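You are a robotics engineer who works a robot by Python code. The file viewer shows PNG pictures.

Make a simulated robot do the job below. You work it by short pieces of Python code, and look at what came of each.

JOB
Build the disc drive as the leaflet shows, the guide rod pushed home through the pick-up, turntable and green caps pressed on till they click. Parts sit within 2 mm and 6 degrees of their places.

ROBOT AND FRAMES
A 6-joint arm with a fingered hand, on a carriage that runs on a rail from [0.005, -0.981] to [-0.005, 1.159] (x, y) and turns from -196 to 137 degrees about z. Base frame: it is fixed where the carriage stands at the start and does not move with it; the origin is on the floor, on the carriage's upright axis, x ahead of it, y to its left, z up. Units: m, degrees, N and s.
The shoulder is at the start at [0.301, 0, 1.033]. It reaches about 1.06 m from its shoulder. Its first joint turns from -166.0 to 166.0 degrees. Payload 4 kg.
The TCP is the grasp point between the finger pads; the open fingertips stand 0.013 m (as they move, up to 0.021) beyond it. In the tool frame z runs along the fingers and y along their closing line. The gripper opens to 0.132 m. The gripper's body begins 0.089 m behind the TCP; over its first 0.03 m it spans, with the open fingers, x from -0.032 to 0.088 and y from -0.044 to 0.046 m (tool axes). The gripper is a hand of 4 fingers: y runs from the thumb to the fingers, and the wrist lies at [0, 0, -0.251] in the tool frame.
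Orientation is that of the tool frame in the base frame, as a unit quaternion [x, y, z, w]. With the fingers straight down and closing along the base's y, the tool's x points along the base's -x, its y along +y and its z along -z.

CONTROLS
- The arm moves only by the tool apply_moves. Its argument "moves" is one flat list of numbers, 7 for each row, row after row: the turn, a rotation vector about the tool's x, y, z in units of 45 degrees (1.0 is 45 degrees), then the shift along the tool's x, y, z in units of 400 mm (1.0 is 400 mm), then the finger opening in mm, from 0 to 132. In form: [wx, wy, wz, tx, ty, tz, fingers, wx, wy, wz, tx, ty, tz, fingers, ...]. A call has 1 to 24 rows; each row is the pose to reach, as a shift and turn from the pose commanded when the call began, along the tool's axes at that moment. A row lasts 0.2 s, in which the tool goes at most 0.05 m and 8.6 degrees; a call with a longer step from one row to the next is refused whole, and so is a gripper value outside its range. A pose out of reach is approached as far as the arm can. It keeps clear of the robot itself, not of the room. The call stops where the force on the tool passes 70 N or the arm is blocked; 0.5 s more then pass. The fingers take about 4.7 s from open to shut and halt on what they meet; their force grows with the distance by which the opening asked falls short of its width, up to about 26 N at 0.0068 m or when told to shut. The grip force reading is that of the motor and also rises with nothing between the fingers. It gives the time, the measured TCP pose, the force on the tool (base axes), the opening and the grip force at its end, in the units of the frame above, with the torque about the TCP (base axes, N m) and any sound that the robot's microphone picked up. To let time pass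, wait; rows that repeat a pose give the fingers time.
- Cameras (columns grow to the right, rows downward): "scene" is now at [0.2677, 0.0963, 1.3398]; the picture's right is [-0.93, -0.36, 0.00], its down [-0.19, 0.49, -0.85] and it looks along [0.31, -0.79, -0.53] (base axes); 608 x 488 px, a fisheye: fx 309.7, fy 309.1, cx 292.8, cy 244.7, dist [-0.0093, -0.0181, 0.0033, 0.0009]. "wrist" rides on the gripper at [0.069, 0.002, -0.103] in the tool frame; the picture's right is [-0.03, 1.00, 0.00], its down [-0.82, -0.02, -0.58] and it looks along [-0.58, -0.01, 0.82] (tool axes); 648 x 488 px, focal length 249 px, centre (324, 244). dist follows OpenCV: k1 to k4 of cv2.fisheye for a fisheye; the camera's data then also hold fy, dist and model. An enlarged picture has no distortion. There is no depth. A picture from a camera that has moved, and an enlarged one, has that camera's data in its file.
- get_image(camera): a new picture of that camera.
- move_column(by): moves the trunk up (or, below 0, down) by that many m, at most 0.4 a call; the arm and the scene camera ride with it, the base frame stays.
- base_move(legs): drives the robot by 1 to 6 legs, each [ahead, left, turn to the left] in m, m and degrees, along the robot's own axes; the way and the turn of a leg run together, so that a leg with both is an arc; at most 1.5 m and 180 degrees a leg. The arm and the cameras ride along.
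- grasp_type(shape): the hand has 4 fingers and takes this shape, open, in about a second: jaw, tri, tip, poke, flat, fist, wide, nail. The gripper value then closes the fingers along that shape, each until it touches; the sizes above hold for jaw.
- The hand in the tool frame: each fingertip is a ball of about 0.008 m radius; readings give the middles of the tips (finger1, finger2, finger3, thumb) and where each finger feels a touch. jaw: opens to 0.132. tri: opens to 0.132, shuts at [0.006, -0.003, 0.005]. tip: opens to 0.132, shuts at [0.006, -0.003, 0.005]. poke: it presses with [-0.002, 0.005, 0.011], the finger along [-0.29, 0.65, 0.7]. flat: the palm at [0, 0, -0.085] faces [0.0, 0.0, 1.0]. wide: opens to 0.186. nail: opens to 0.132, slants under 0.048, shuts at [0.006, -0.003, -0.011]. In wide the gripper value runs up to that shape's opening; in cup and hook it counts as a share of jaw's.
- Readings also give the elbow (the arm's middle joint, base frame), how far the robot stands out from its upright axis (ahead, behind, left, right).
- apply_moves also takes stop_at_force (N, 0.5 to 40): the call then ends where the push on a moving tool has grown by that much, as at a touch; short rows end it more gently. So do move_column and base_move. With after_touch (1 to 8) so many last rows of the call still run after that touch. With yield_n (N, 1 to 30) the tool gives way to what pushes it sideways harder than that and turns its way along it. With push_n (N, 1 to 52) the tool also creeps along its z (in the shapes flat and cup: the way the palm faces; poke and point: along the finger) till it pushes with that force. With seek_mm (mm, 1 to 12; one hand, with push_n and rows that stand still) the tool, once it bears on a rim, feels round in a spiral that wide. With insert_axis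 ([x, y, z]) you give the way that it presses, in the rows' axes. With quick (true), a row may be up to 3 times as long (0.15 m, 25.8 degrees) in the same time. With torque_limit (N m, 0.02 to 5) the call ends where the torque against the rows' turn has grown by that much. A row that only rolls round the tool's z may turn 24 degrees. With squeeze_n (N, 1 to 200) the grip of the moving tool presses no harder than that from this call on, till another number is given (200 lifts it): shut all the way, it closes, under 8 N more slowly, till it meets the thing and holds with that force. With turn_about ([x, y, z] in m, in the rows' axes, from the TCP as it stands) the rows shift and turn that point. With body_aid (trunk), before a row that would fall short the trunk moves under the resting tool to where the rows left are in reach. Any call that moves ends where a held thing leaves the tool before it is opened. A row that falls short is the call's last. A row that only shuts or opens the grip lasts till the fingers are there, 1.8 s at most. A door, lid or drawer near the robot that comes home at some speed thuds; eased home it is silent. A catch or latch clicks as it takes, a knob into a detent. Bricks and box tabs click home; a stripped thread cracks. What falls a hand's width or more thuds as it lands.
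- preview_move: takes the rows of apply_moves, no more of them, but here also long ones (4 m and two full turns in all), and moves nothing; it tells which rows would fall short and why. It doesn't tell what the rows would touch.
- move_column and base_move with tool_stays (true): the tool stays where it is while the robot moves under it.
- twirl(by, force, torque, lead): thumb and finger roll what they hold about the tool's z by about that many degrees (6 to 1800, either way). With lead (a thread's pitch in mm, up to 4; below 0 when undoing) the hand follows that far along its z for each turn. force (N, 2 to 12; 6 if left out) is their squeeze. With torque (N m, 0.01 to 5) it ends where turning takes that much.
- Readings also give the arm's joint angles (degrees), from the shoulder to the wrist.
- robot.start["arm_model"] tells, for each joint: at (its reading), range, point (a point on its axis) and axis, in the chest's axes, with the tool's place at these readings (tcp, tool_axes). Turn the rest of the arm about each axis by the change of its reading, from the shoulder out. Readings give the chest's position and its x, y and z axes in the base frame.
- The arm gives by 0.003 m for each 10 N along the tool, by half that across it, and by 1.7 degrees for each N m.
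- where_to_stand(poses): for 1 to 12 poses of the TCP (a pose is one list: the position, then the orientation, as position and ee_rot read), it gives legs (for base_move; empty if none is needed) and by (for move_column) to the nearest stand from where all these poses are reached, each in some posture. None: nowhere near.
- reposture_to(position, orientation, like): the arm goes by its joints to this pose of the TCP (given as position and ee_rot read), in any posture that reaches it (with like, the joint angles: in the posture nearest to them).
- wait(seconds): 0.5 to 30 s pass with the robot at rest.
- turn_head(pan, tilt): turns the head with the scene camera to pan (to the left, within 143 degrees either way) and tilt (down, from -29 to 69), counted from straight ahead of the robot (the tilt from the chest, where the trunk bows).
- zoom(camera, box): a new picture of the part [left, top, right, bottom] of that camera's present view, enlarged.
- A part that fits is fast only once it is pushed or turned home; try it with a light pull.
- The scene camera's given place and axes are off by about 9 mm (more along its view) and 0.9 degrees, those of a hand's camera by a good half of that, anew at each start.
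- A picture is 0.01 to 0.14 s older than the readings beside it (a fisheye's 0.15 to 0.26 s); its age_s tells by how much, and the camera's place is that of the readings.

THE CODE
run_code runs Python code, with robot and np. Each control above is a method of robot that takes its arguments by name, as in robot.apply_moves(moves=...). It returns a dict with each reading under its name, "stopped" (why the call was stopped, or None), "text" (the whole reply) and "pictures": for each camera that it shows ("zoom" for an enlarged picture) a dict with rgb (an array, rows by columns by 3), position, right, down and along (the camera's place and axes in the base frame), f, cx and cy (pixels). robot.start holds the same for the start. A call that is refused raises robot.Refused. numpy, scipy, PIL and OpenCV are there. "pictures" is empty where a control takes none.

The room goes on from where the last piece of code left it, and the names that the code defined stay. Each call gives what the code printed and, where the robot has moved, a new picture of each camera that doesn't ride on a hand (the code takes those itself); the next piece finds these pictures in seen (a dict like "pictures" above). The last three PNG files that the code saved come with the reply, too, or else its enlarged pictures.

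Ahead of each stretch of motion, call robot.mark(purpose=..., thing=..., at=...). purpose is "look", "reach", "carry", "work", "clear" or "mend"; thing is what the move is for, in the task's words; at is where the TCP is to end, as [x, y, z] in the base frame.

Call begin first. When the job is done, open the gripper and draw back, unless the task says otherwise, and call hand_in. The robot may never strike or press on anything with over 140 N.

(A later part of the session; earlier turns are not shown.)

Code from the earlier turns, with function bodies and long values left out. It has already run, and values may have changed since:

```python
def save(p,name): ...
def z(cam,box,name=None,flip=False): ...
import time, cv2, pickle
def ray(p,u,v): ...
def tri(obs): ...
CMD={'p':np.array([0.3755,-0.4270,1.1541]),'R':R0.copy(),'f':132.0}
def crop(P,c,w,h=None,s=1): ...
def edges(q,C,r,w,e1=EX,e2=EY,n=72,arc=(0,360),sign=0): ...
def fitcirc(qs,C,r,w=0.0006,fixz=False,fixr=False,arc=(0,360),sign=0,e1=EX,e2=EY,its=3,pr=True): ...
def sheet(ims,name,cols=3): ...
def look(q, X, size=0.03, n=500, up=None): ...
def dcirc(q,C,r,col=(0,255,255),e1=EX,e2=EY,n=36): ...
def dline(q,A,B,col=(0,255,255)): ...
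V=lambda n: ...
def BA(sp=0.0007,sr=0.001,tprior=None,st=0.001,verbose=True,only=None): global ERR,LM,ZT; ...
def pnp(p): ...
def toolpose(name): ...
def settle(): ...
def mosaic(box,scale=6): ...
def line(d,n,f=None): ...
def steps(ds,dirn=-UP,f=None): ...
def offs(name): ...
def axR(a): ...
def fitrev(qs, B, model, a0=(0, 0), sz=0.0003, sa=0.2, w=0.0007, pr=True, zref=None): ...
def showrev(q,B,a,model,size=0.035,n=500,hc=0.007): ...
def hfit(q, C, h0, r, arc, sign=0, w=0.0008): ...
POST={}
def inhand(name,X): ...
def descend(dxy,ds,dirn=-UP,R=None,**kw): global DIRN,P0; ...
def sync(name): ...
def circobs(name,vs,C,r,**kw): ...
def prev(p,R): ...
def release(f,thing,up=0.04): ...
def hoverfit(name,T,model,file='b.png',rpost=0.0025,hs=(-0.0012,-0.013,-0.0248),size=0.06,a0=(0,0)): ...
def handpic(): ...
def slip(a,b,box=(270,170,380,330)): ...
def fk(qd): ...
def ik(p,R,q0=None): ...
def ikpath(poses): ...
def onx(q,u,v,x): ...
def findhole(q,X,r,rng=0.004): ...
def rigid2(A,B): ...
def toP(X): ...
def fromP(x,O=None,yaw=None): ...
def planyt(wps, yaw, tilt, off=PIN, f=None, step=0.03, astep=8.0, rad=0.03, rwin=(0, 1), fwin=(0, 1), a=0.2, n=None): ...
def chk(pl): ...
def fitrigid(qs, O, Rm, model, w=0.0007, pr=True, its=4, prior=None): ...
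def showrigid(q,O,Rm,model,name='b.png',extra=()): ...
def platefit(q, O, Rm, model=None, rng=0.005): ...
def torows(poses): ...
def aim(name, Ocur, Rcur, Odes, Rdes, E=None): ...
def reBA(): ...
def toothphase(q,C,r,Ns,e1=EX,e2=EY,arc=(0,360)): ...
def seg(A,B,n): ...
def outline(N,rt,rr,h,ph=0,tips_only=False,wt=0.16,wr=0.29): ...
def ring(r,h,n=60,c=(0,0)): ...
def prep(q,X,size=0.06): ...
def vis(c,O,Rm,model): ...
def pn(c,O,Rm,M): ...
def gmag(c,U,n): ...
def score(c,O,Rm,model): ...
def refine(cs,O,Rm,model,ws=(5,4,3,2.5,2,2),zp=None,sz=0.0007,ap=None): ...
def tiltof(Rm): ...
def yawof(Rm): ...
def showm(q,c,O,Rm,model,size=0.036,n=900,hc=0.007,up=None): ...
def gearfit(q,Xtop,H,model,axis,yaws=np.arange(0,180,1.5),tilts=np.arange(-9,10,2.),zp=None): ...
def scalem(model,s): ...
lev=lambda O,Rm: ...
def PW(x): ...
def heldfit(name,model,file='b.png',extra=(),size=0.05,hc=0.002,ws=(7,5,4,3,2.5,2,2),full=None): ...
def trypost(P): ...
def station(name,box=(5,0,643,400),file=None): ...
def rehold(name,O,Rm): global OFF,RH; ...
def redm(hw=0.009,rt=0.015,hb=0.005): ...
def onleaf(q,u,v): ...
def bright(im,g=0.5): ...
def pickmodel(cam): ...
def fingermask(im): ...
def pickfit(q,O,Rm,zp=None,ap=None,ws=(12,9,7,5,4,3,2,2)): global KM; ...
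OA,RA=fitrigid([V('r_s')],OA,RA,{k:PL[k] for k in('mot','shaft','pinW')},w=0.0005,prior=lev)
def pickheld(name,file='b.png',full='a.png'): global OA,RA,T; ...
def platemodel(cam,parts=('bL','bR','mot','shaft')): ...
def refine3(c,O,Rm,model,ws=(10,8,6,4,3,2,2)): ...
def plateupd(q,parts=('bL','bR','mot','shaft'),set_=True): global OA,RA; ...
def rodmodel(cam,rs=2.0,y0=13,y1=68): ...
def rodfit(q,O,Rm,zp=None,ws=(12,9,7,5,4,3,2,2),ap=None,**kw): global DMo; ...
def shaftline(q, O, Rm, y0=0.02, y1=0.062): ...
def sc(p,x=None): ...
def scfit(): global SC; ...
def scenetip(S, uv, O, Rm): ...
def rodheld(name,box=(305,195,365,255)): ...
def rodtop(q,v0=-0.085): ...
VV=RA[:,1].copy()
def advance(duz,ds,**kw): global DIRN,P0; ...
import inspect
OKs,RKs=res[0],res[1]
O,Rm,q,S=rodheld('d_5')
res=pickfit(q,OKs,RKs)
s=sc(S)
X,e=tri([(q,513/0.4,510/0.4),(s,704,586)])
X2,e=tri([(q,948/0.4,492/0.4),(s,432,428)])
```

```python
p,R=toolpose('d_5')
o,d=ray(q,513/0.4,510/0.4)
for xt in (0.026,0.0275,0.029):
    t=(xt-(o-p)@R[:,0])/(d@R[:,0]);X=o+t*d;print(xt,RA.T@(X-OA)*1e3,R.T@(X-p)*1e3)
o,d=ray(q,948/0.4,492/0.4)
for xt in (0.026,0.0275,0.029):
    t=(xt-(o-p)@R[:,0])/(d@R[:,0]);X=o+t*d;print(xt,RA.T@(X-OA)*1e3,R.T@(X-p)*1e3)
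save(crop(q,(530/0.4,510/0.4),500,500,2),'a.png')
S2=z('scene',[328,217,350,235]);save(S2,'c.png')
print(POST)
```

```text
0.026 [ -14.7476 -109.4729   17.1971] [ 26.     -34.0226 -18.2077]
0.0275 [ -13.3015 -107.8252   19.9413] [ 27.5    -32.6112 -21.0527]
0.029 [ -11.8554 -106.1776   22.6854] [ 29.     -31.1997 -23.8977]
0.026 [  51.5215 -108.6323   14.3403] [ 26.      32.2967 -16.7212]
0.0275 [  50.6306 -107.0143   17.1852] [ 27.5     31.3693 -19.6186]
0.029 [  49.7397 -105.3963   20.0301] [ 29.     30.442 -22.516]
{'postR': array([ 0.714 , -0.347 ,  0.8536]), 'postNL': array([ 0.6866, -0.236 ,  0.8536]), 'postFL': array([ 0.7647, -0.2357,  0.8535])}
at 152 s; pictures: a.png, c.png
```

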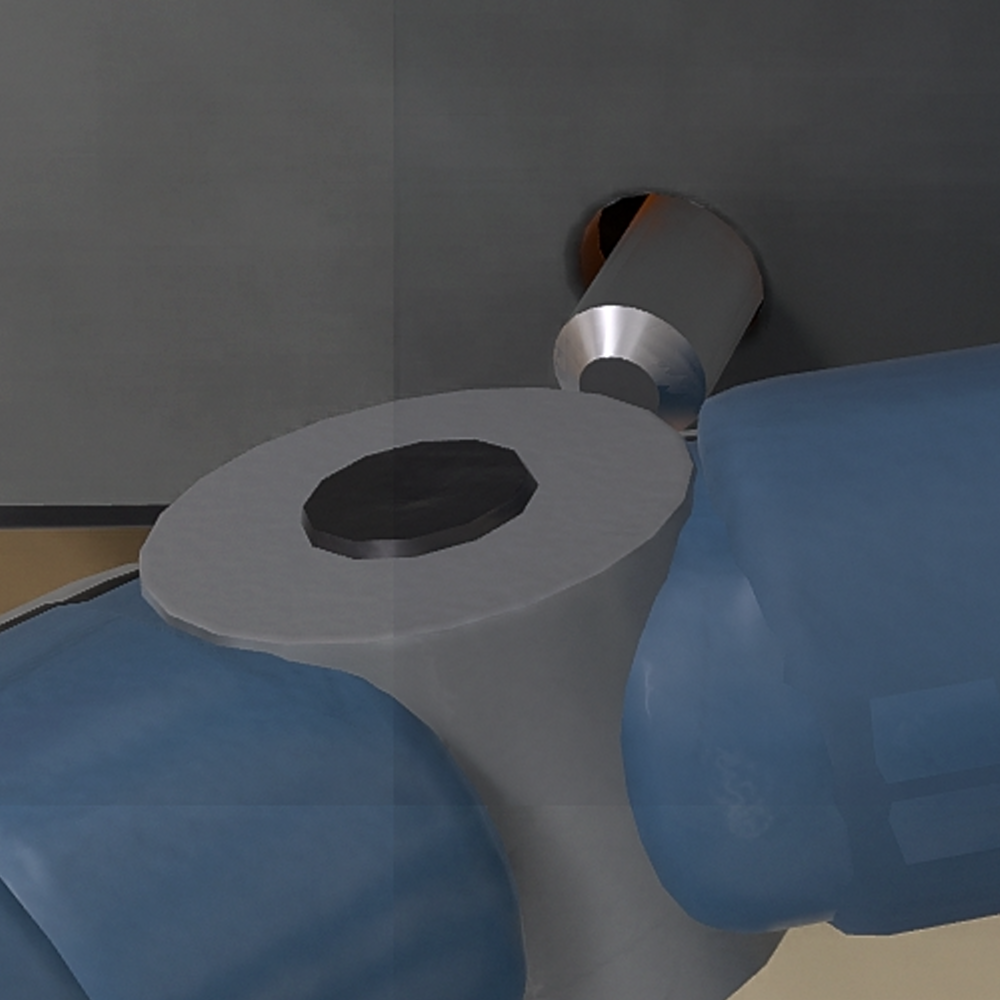

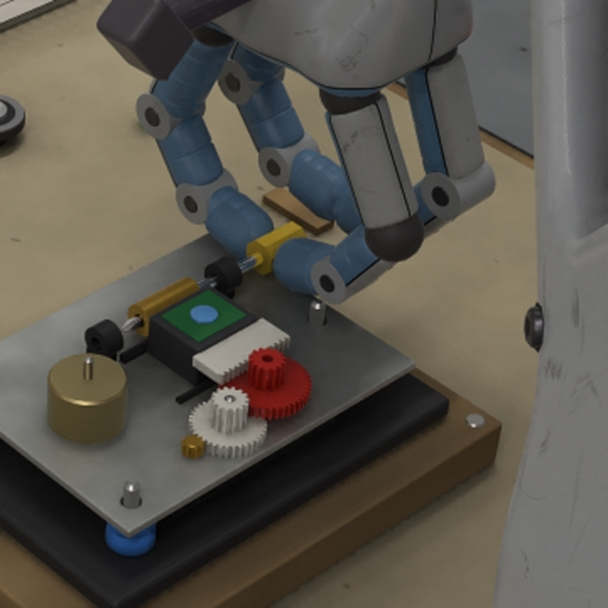

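```python
OKs,RKs=res[0],res[1]
r=advance([-0.15,0.0],[2,2,2,2,1.5,1.5,1,1,1],stop_at_force=5)
O,Rm,q,S=rodheld('d_6')
res=pickfit(q,OKs,RKs);print('pick',RA.T@(res[0]-OA)*1e3)
```

```text
t 154.7 pos [0.745, -0.3588, 0.846] err(mm) [-0.2 -1.1 -2. ] rot err [ 0.05 -0.3  -0.16] F [0.1, -1.6, 1.3] T [-0.01, 0.02, 0.02] open 0.0044 gf 9.1 stopped None
    fingertips: [[0.0174, 0.011, -0.0115], [-0.018, 0.006, -0.0119], [-0.0179, -0.006, -0.0123], [0.0181, -0.0122, -0.012]]
    touch: [[0.0176, 0.0063, -0.0121], -, -, [0.0173, -0.0061, -0.0111]]
    joint angles: [37.7, 36.7, 0.0, 101.3, -4.1, 41.4, -35.4]
    joints allow a turn about the tool's z of: [200.0, -130.0]
d_6 {'tb': 7, 'post': 0} n 7 out 0 med 0.20 d [-0.07 -0.03  0.04] [ 0.  -0.6 -0. ] | tcp-cmd mm [-0.54 -1.05 -2.42] rot [-0.03 -0.21 -0.21]
pred [ 743.7082 -341.7621  856.0993] [0.35 0.28]
rod handle [ 743.92 -342.03  856.23] tip [ 743.74 -269.04  857.37] pitch,roll [0.89 3.38] yaw 0.17 med 0.24 n 95
in plate: handle [  18.2218 -106.0821    9.102 ] tip [ 18.0175 -33.0913  10.2446]
pick-up [ 725.68 -303.61  847.02] [1.39 0.92] -0.02 med 0.48 n 124
pick [ -0.03   -67.6683  -0.1079]
at 155 s; pictures: scene, a.png, c.png
```

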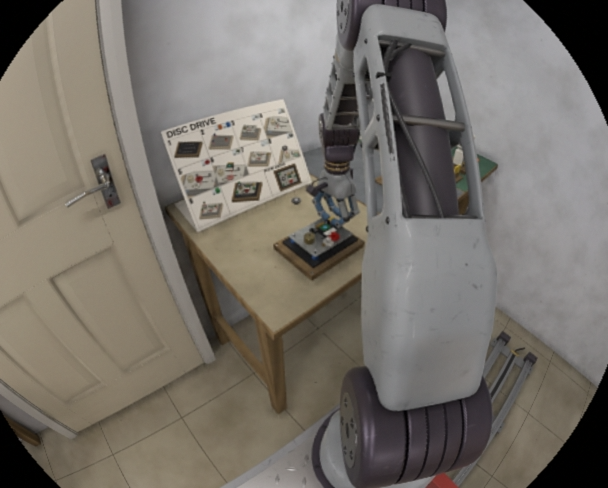

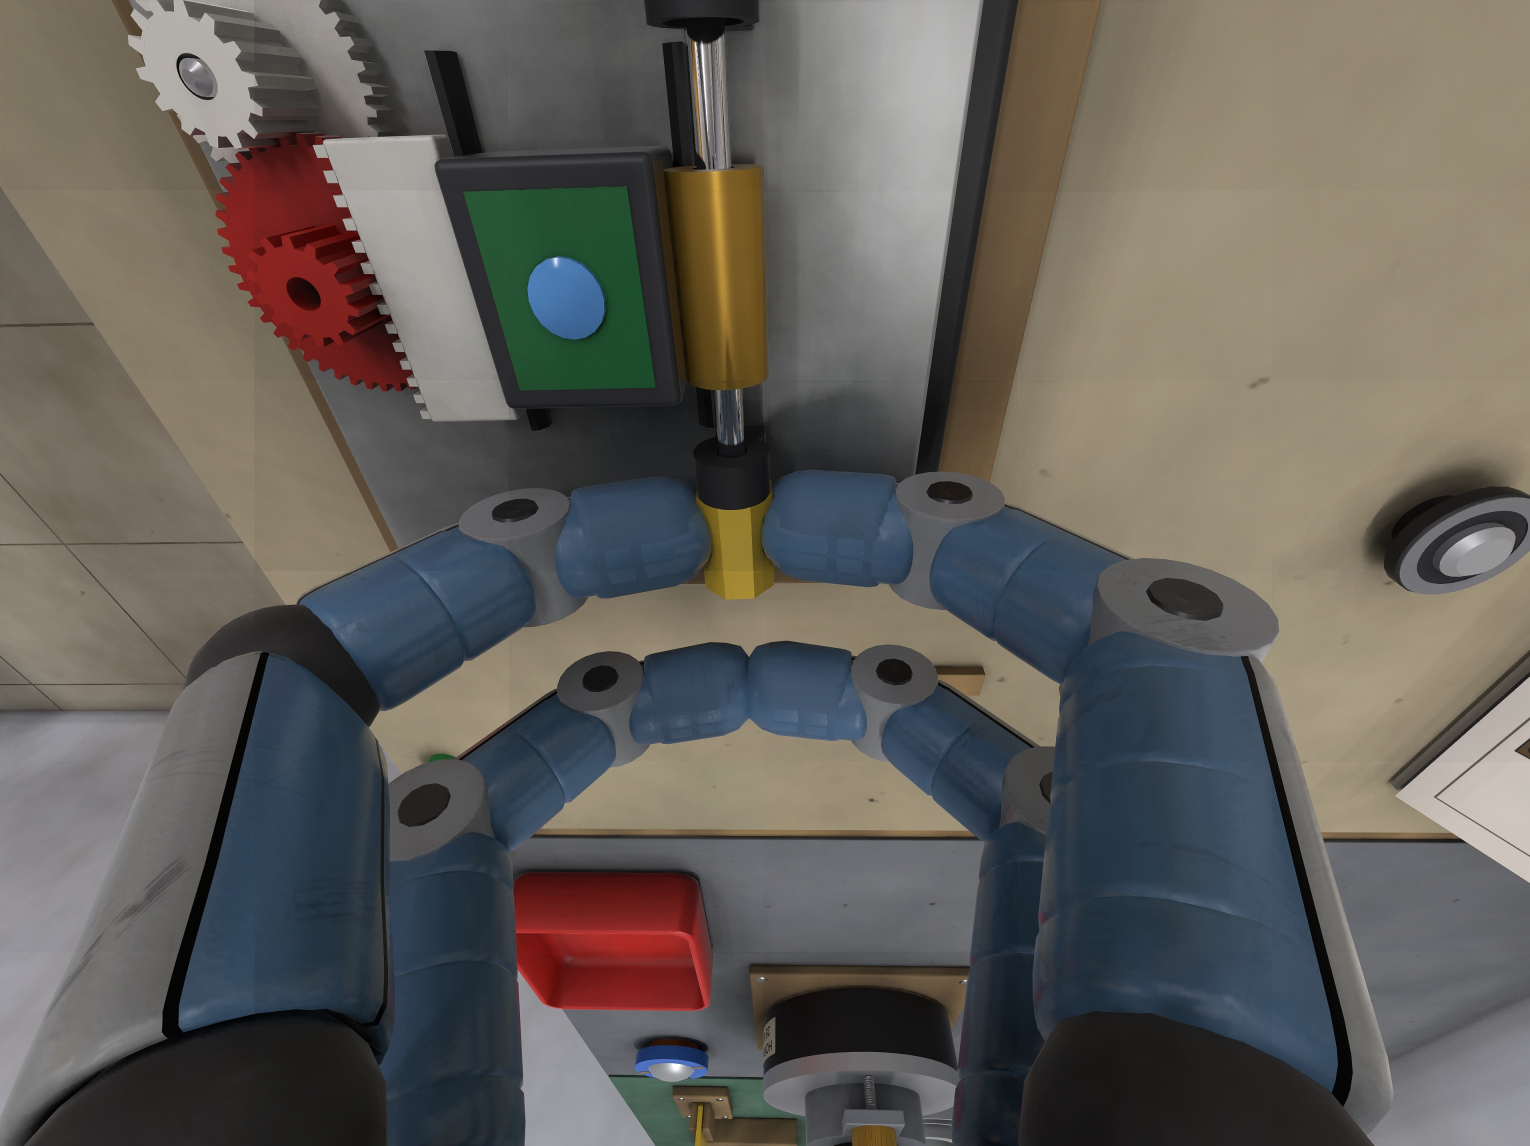

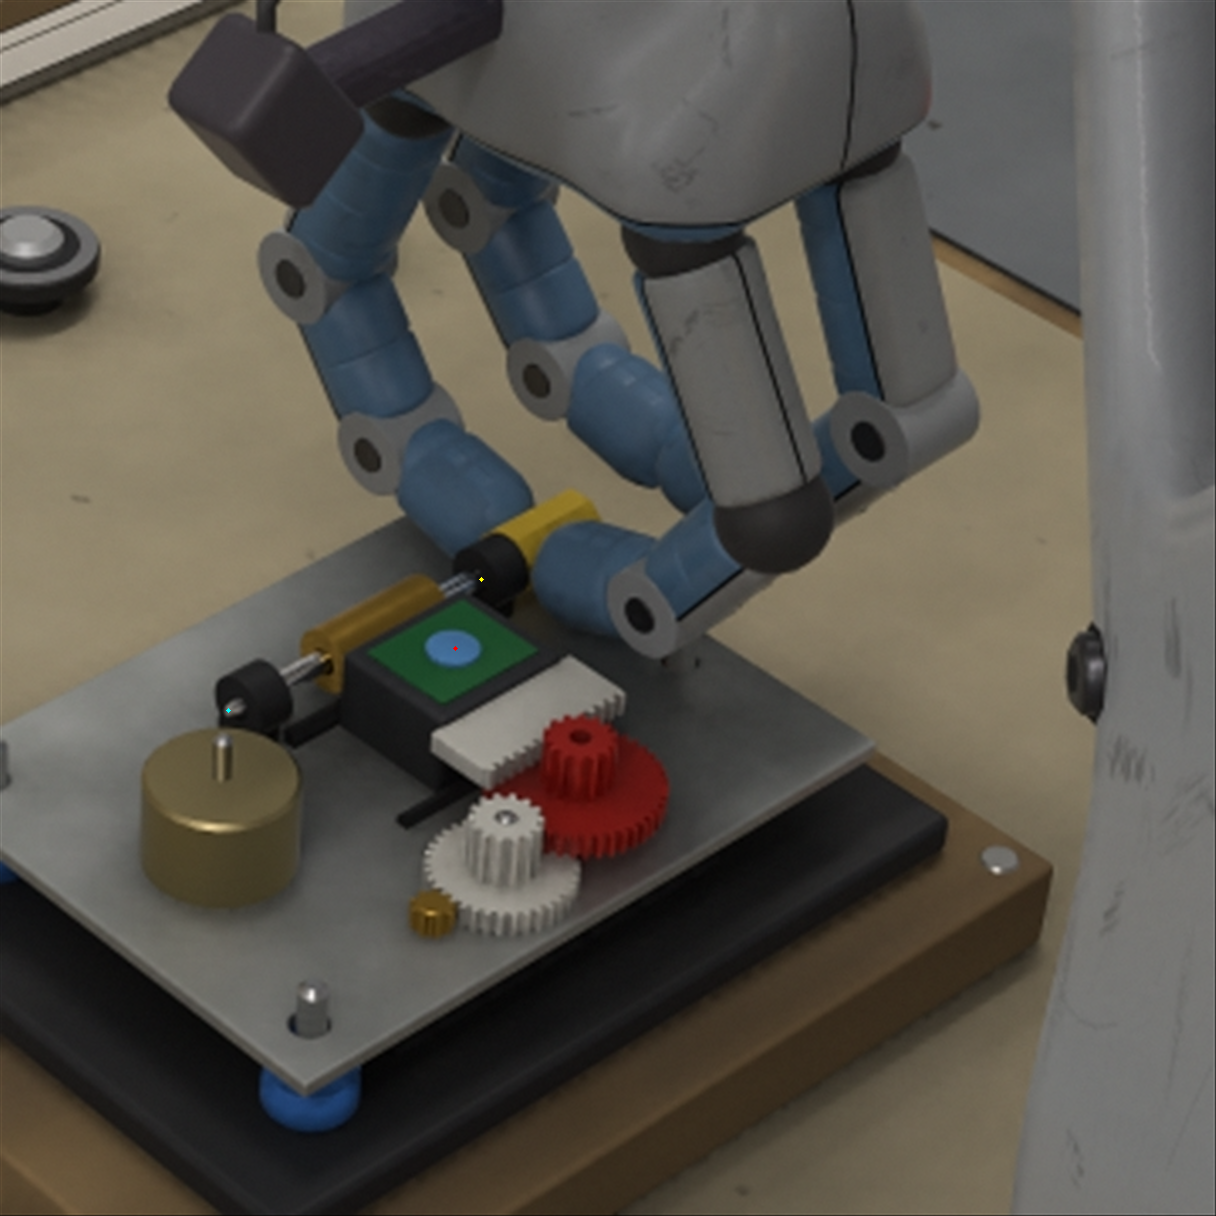

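```python
robot.mark(purpose='work',thing='guide rod',at=(CMD['p']+VV*0.002).tolist())
r=advance([0,0.4],[0.6]*6,stop_at_force=9,squeeze_n=14)
print(r['text'][-300:])
O,Rm,q,S=rodheld('d_7')
```

```text
t 156.9 pos [0.7448, -0.3577, 0.8463] err(mm) [0. 0. 0.] rot err [ 0.05 -0.3  -0.16] F [0.8, -3.5, -0.4] T [0.02, -0.01, -0.04] open 0.0036 gf 14.5 stopped stopped in row 6: the force on the tool changed by as much as was asked; the commanded pose now lies on the row's line, as far along as the tool got
    fingertips: [[0.0174, 0.011, -0.0115], [-0.018, 0.006, -0.0119], [-0.0179, -0.006, -0.0123], [0.0181, -0.0122, -0.012]]
    touch: [[0.0178, 0.0053, -0.011], -, -, [0.0184, -0.0067, -0.0106]]
    joint angles: [37.7, 36.6, 0.0, 101.3, -4.0, 41.5, -35.5]
    joints allow a turn about the tool's z of: [200.0, -130.0]
    stopped in row 6: the force on the tool changed by as much as was asked; the commanded pose now lies on the row's line, as far along as the tool got
1]
chest position: [0.3011, 0.0007, 1.0334]
chest axes: [[1.0, 0.0003, 0.0], [-0.0003, 1.0, 0.0001], [0.0, -0.0001, 1.0]]
head pan, tilt: [-38.0, 40.0]
stopped in row 6: the force on the tool changed by as much as was asked; the commanded pose now lies on the row's line, as far along as the tool got
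d_7 {'tb': 7, 'post': 0} n 7 out 0 med 0.36 d [ 0.05 -0.12 -0.02] [0.1 0.  1.1] | tcp-cmd mm [-0.69 -0.63 -2.08] rot [ 0.02 -0.21 -0.21]
pred [ 743.5623 -341.0738  856.8519] [0.39 0.29]
rod handle [ 743.71 -341.77  857.13] tip [ 743.35 -268.78  856.56] pitch,roll [-0.46  2.79] yaw 0.27 med 0.22 n 92
in plate: handle [  18.0177 -105.8219    9.9991] tip [ 17.6304 -32.8251   9.4302]
at 157 s; pictures: scene, a.png, c.png
```

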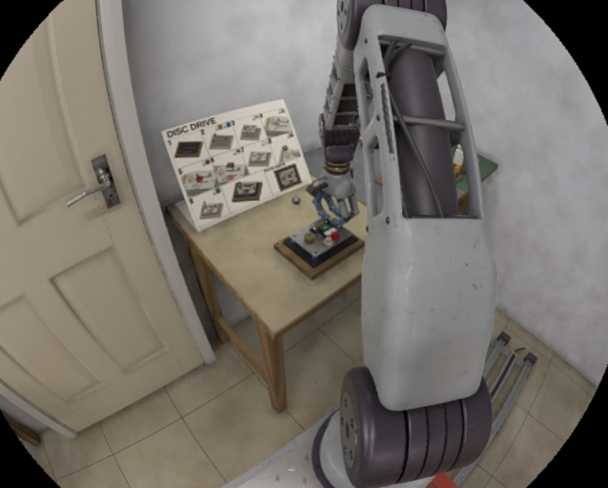

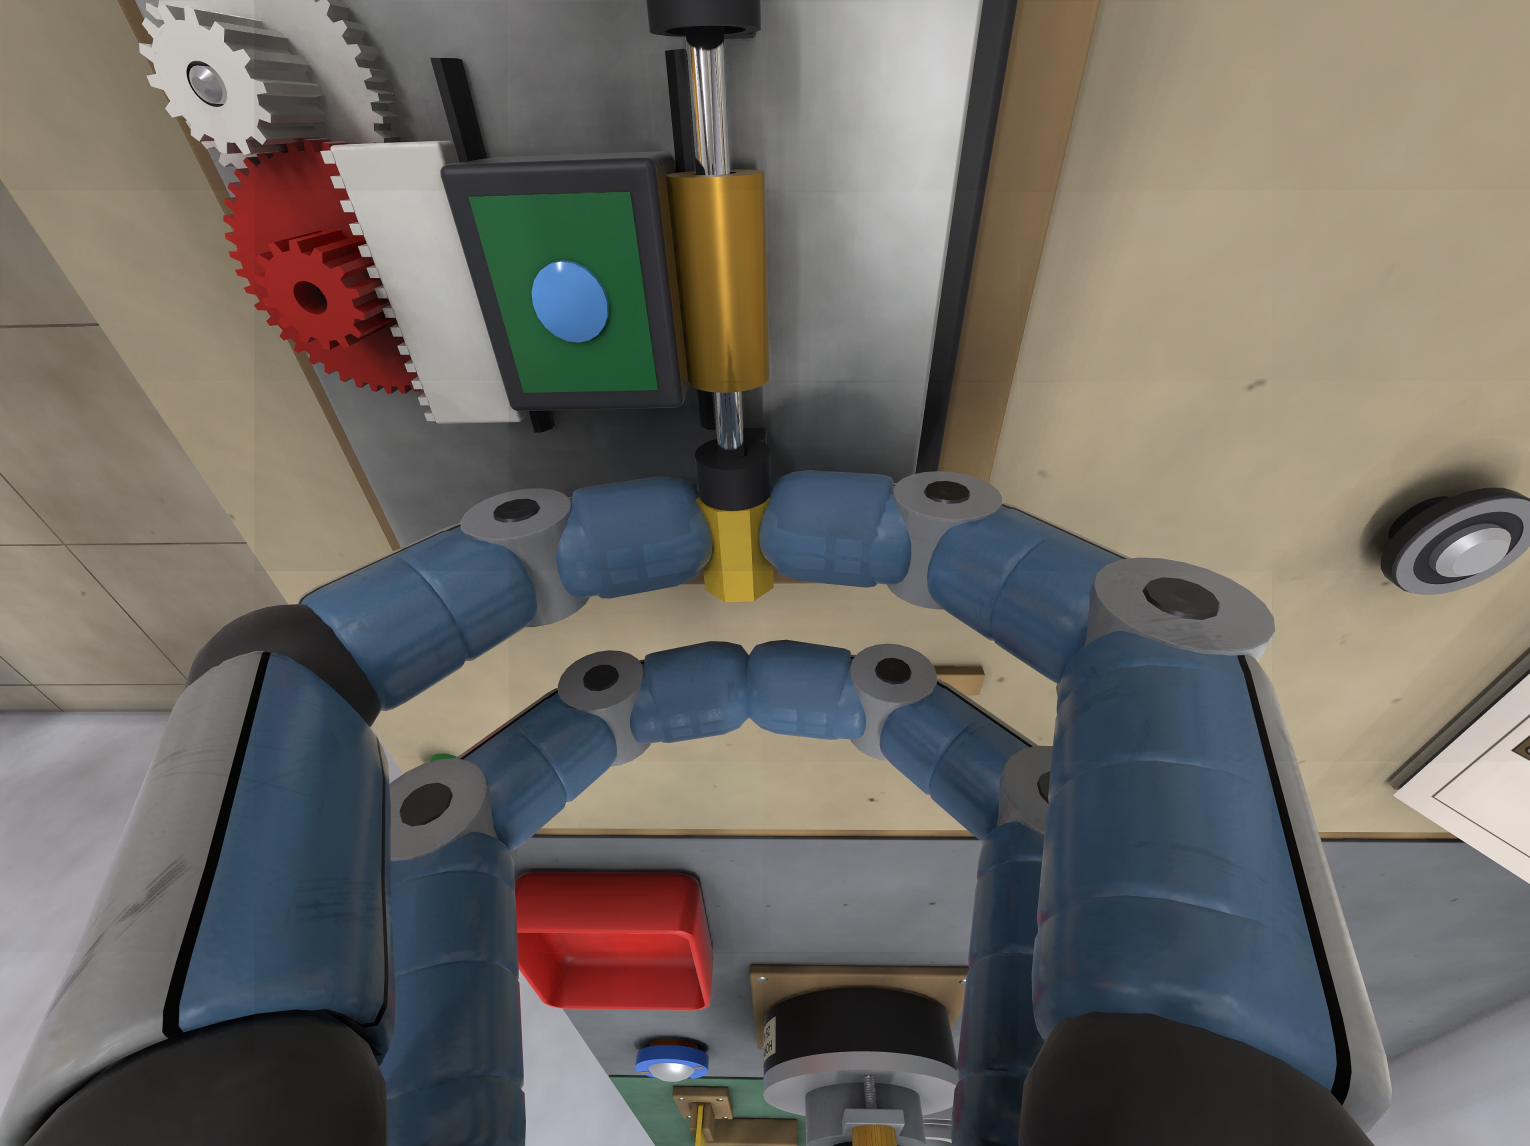

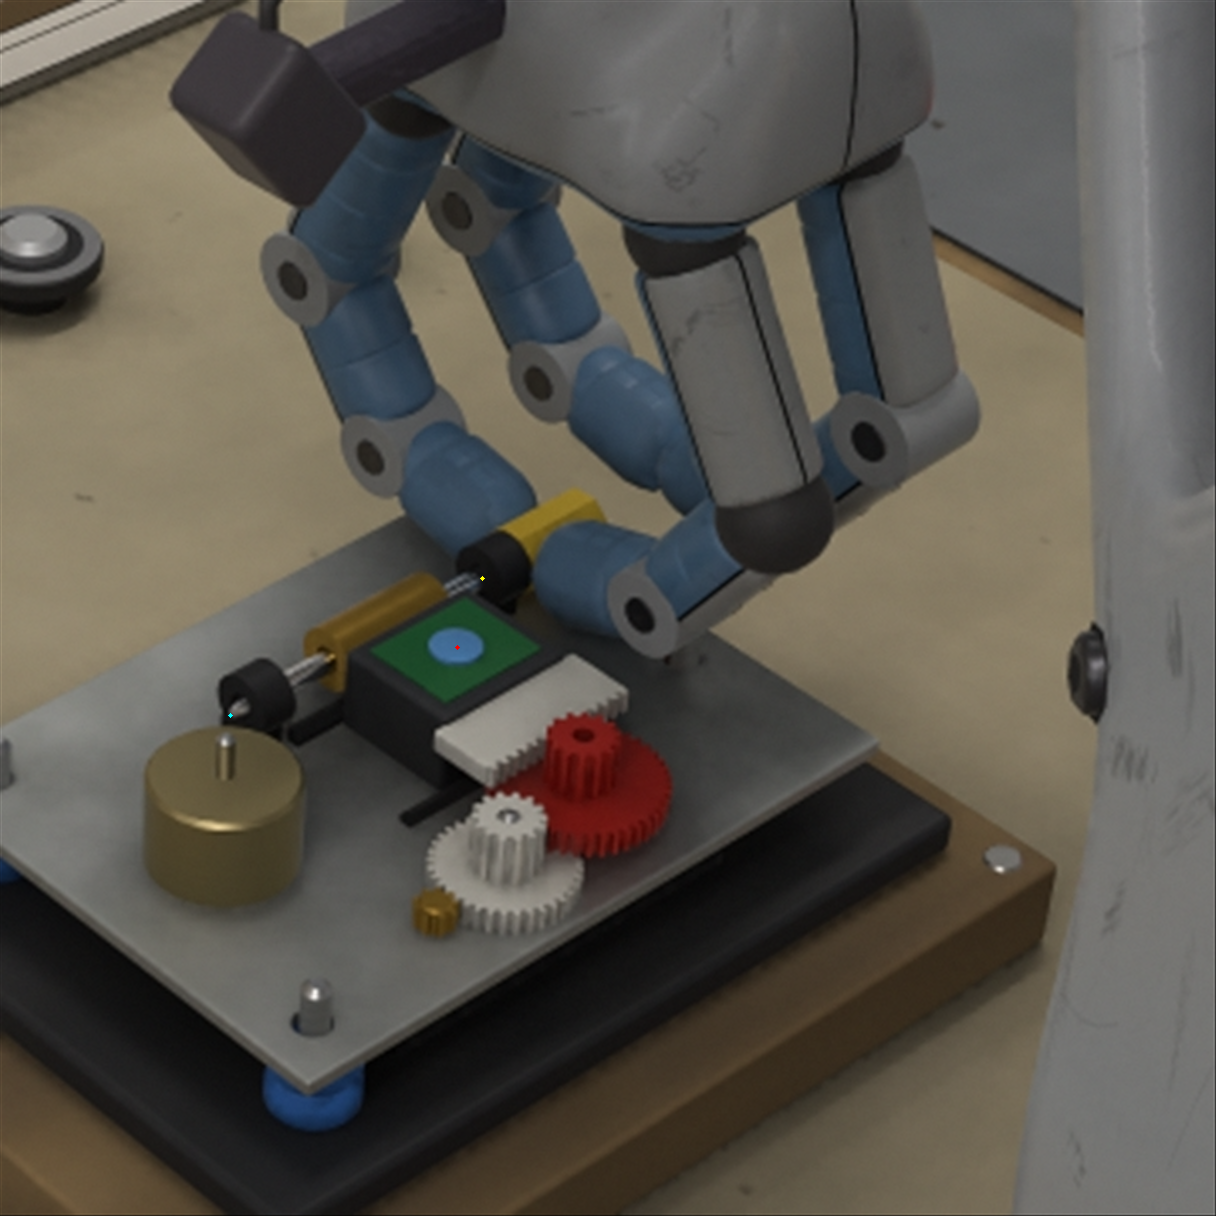

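```python
A=z('scene',[180,160,262,240]);B=z('scene',[240,140,322,220])
save(np.hstack([cv2.resize(A['rgb'],None,fx=1.5,fy=1.5),cv2.resize(B['rgb'],None,fx=1.5,fy=1.5)]),'a.png')
save(crop(q,(735/0.4,510/0.4),500,500,2),'b.png')
A=z('scene',[160,100,315,235]);save(cv2.resize(A['rgb'],None,fx=2,fy=2),'c.png')
```

```text
at 157 s; pictures: a.png, b.png, c.png
```

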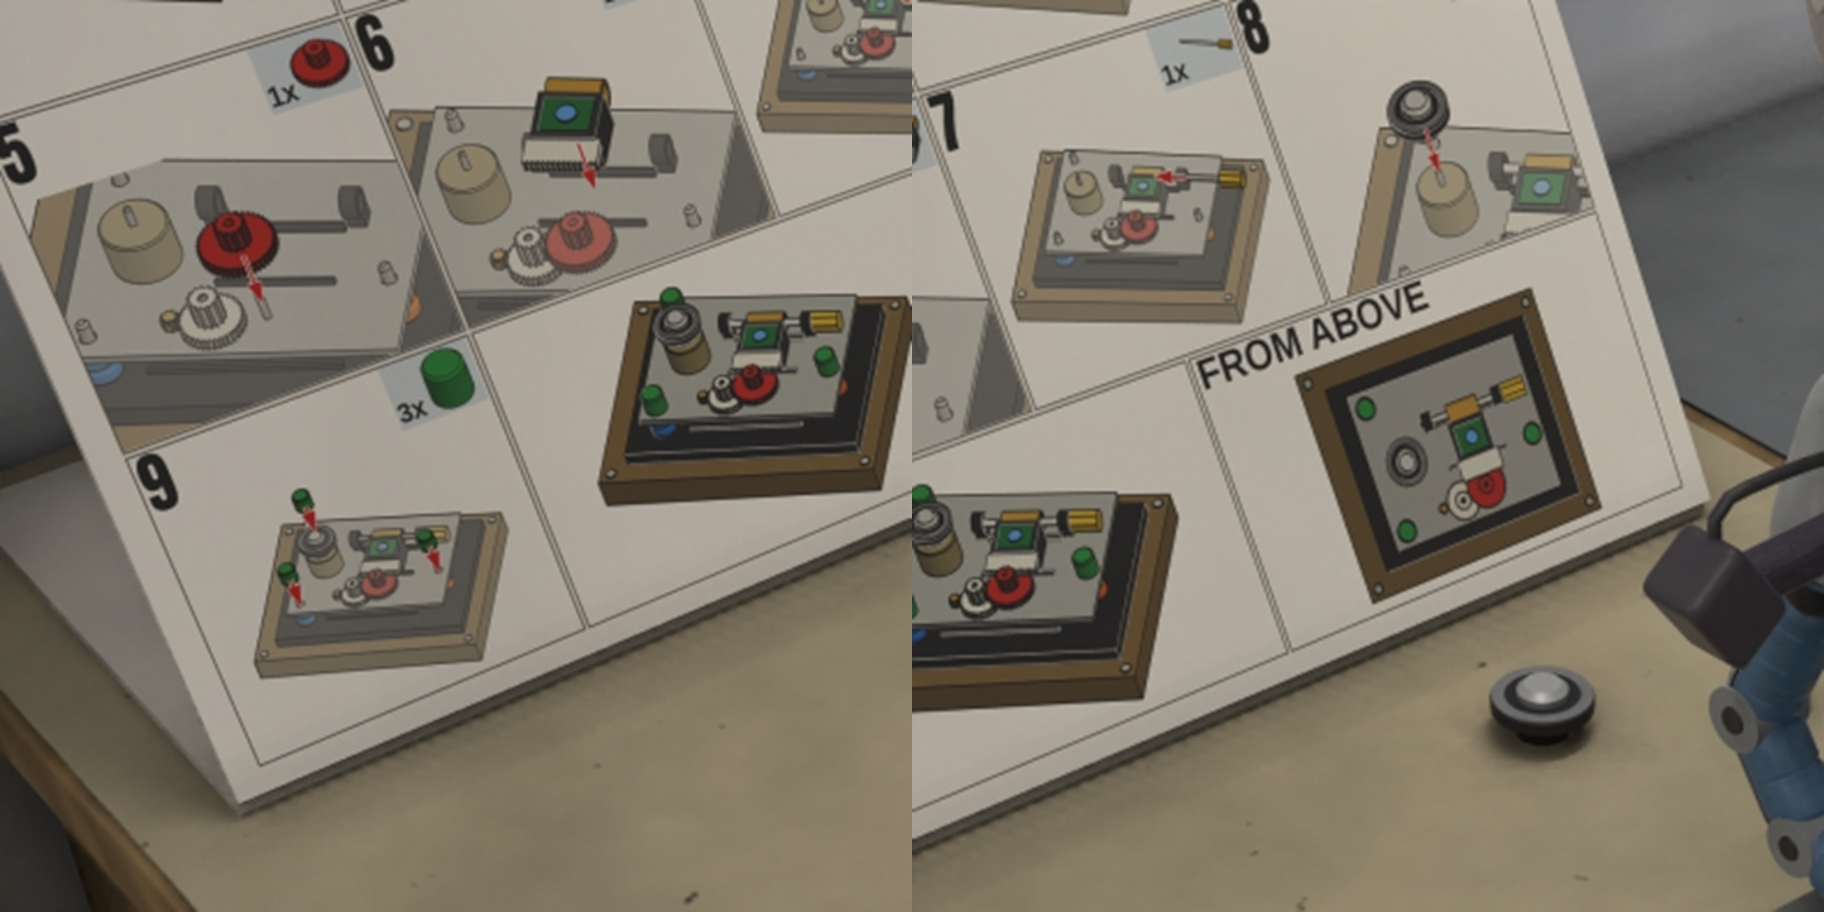

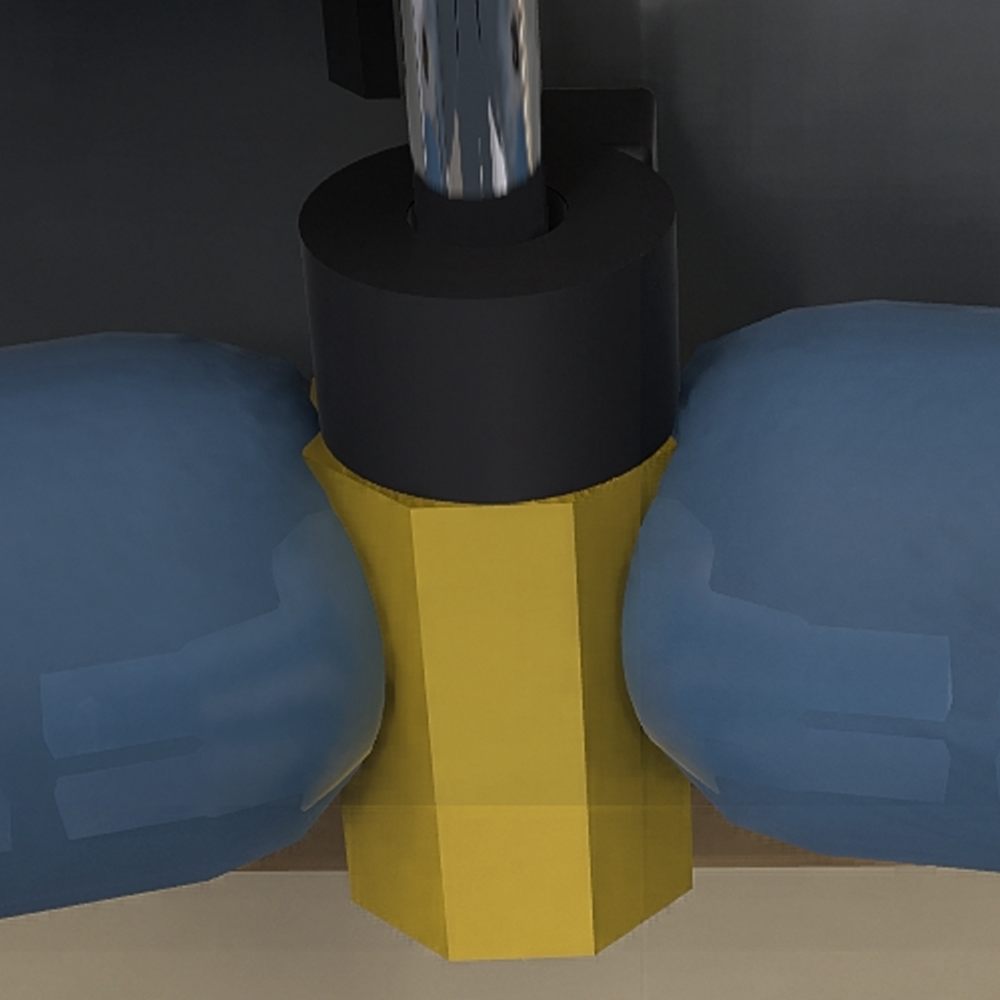

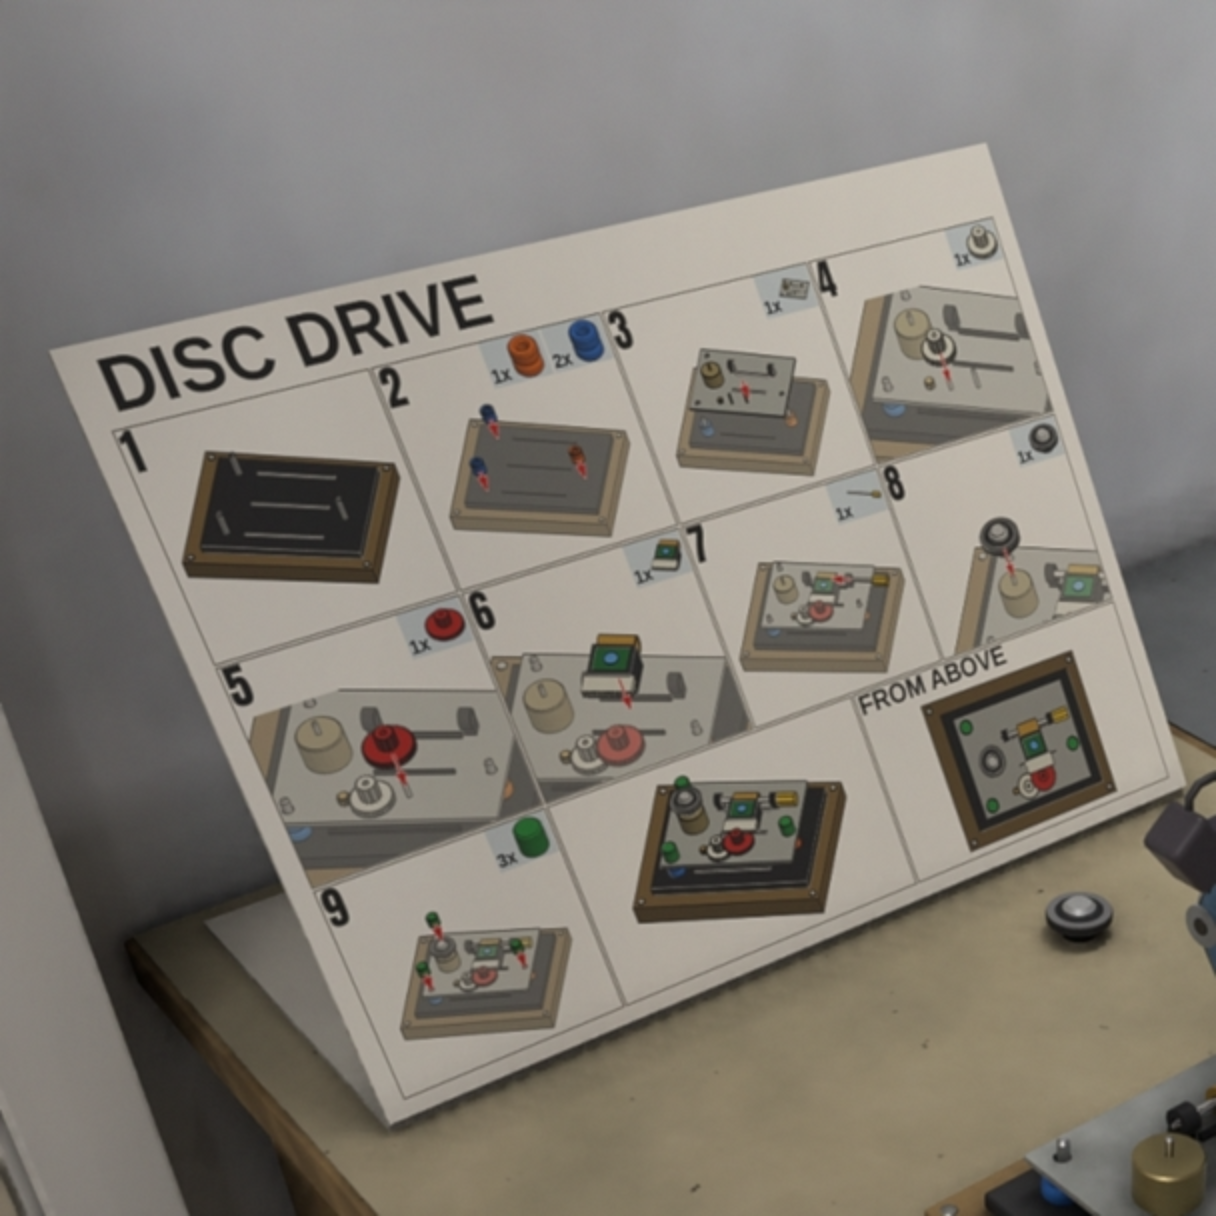

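```python
robot.mark(purpose='work',thing='guide rod',at=(CMD['p']-VV*0.003).tolist())
PH=CMD['p'].copy()
r=advance([0,0],[-0.8]*4,stop_at_force=6)
O,Rm,q,S=rodheld('d_8');save(crop(q,(735/0.4,510/0.4),500,500,2),'a.png')
```

```text
t 158.1 pos [0.7446, -0.3595, 0.8451] err(mm) [-0.6  1.4 -3.3] rot err [ 0.05 -0.3  -0.16] F [0.0, -0.7, -0.4] T [-0.02, 0.01, -0.02] open 0.0036 gf 13.6 stopped None
    fingertips: [[0.0174, 0.011, -0.0115], [-0.018, 0.006, -0.0119], [-0.0179, -0.006, -0.0123], [0.0181, -0.0122, -0.012]]
    touch: [[0.0185, 0.0042, -0.0113], -, -, [0.0174, -0.0069, -0.0114]]
    joint angles: [37.8, 36.7, 0.0, 101.1, -4.1, 41.5, -35.5]
    joints allow a turn about the tool's z of: [200.0, -130.0]
d_8 {'tb': 7, 'post': 0} n 7 out 0 med 0.35 d [-0.04 -0.04  0.05] [-0.3  0.2 -0.3] | tcp-cmd mm [-0.65  1.4  -2.53] rot [-0.01 -0.18 -0.21]
pred [ 743.6115 -342.5731  856.3968] [0.37 0.31]
rod handle [ 743.7  -343.03  856.44] tip [ 743.51 -270.03  856.2 ] pitch,roll [-0.19  2.7 ] yaw 0.15 med 0.13 n 97
in plate: handle [  18.006  -107.0765    9.3056] tip [ 17.7879 -34.0772   9.0701]
at 158 s; pictures: scene, c.png, a.png
```

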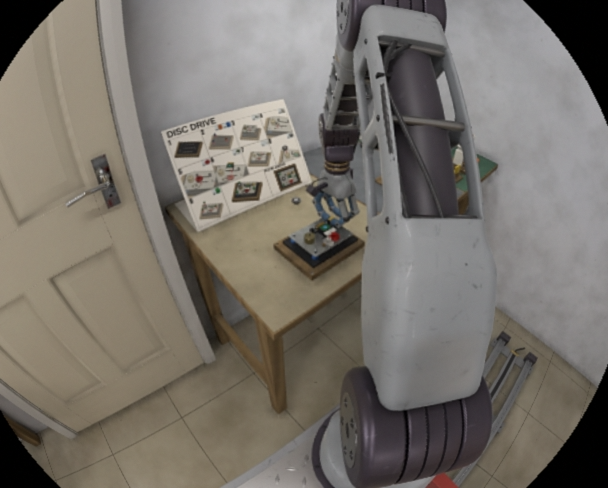

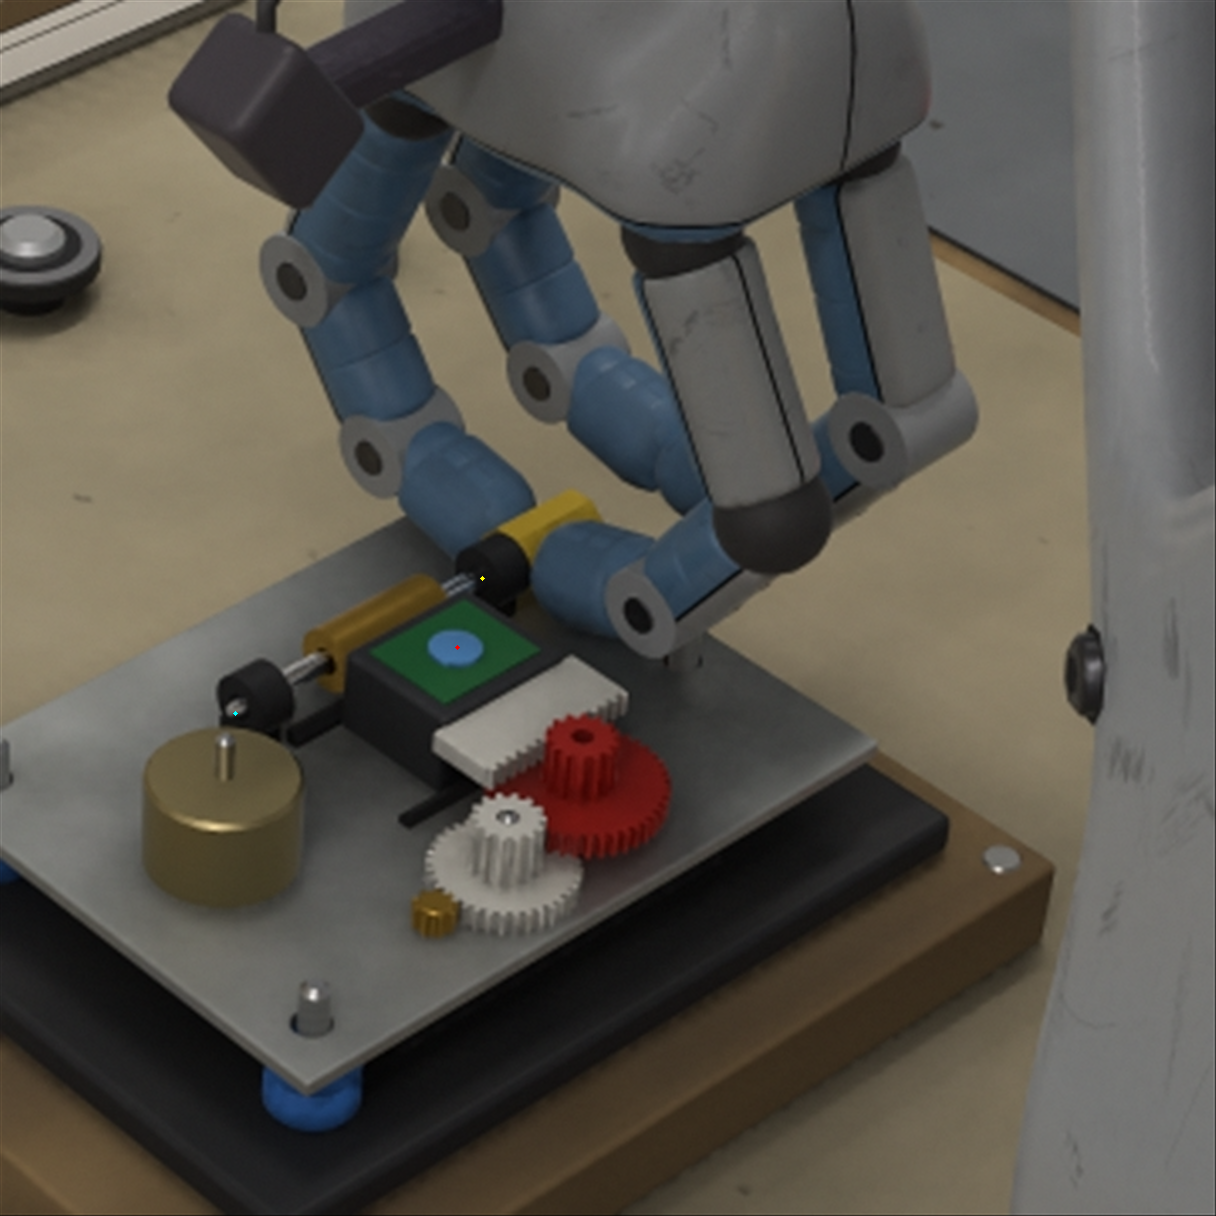

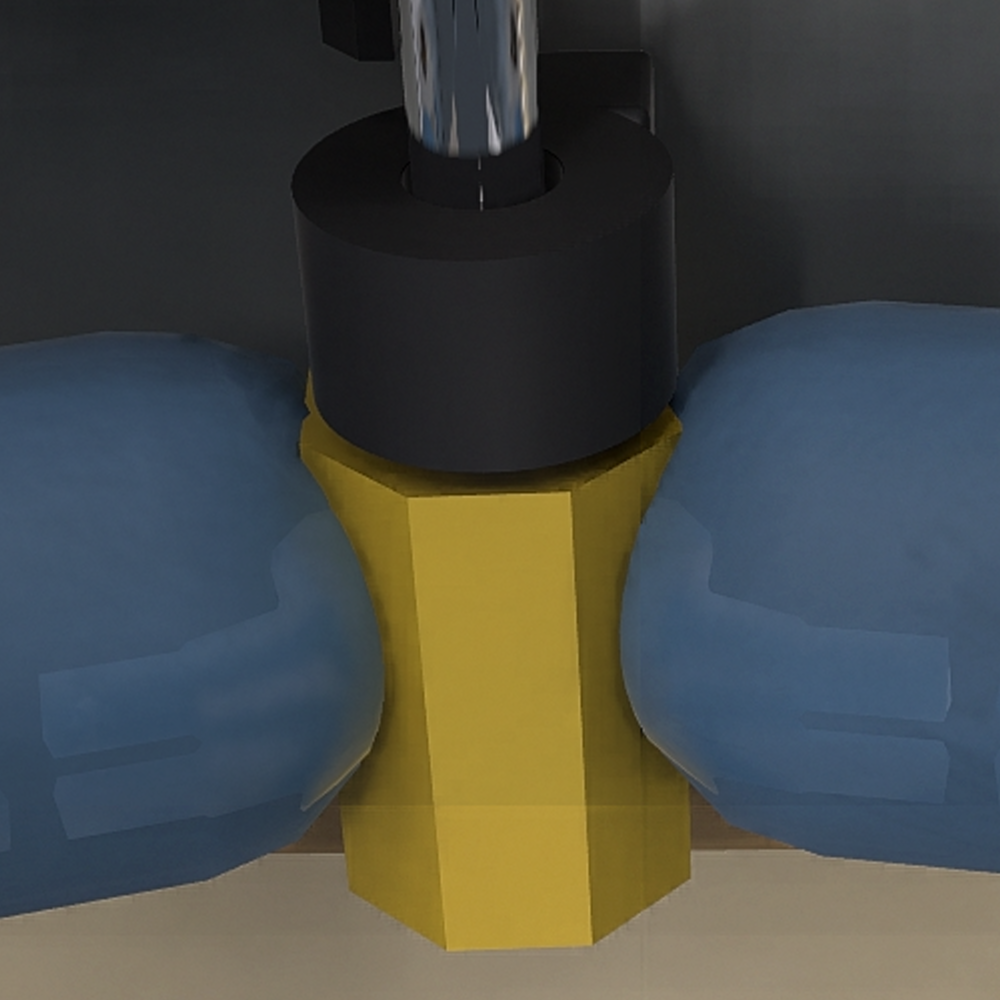

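```python
robot.mark(purpose='work',thing='guide rod',at=(PH+VV*0.001).tolist())
r=advance([0.2,0.5],[1,1,1,1,1,1,0.8,0.8,0.8,0.8,0.8],stop_at_force=19,squeeze_n=22)
O,Rm,q,S=rodheld('d_9');save(crop(q,(735/0.4,510/0.4),500,500,2),'a.png')
```

```text
t 161.0 pos [0.7447, -0.357, 0.8467] err(mm) [0. 0. 0.] rot err [ 0.05 -0.3  -0.16] F [0.0, -6.0, -0.6] T [0.03, -0.03, 0.0] open 0.0022 gf 22.0 stopped stopped in row 11: the force on the tool changed by as much as was asked; the commanded pose now lies on the row's line, as far along as the tool got
    fingertips: [[0.0193, 0.0095, -0.0109], [-0.0176, 0.0052, -0.012], [-0.0182, -0.0048, -0.0119], [0.0182, -0.0108, -0.0107]]
    touch: [[0.0181, 0.0051, -0.0112], -, -, [0.0184, -0.0059, -0.0116]]
    joint angles: [37.7, 36.5, 0.0, 101.3, -4.0, 41.6, -35.5]
    joints allow a turn about the tool's z of: [200.0, -130.0]
    stopped in row 11: the force on the tool changed by as much as was asked; the commanded pose now lies on the row's line, as far along as the tool got
d_9 {'tb': 7, 'post': 0} n 7 out 0 med 0.48 d [0.   0.03 0.02] [ 1.9 -0.   0.2] | tcp-cmd mm [-0.63 -0.59 -1.52] rot [ 0.06 -0.22 -0.19]
pred [ 743.8169 -340.3435  857.9213] [0.44 0.27]
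rod handle [ 744.11 -340.43  858.38] tip [ 743.94 -267.49  861.4 ] pitch,roll [ 2.37 -1.16] yaw 0.1 med 0.31 n 59
in plate: handle [  18.4076 -104.477    11.2537] tip [ 18.2187 -31.5397  14.2727]
at 161 s; pictures: scene, c.png, a.png
```

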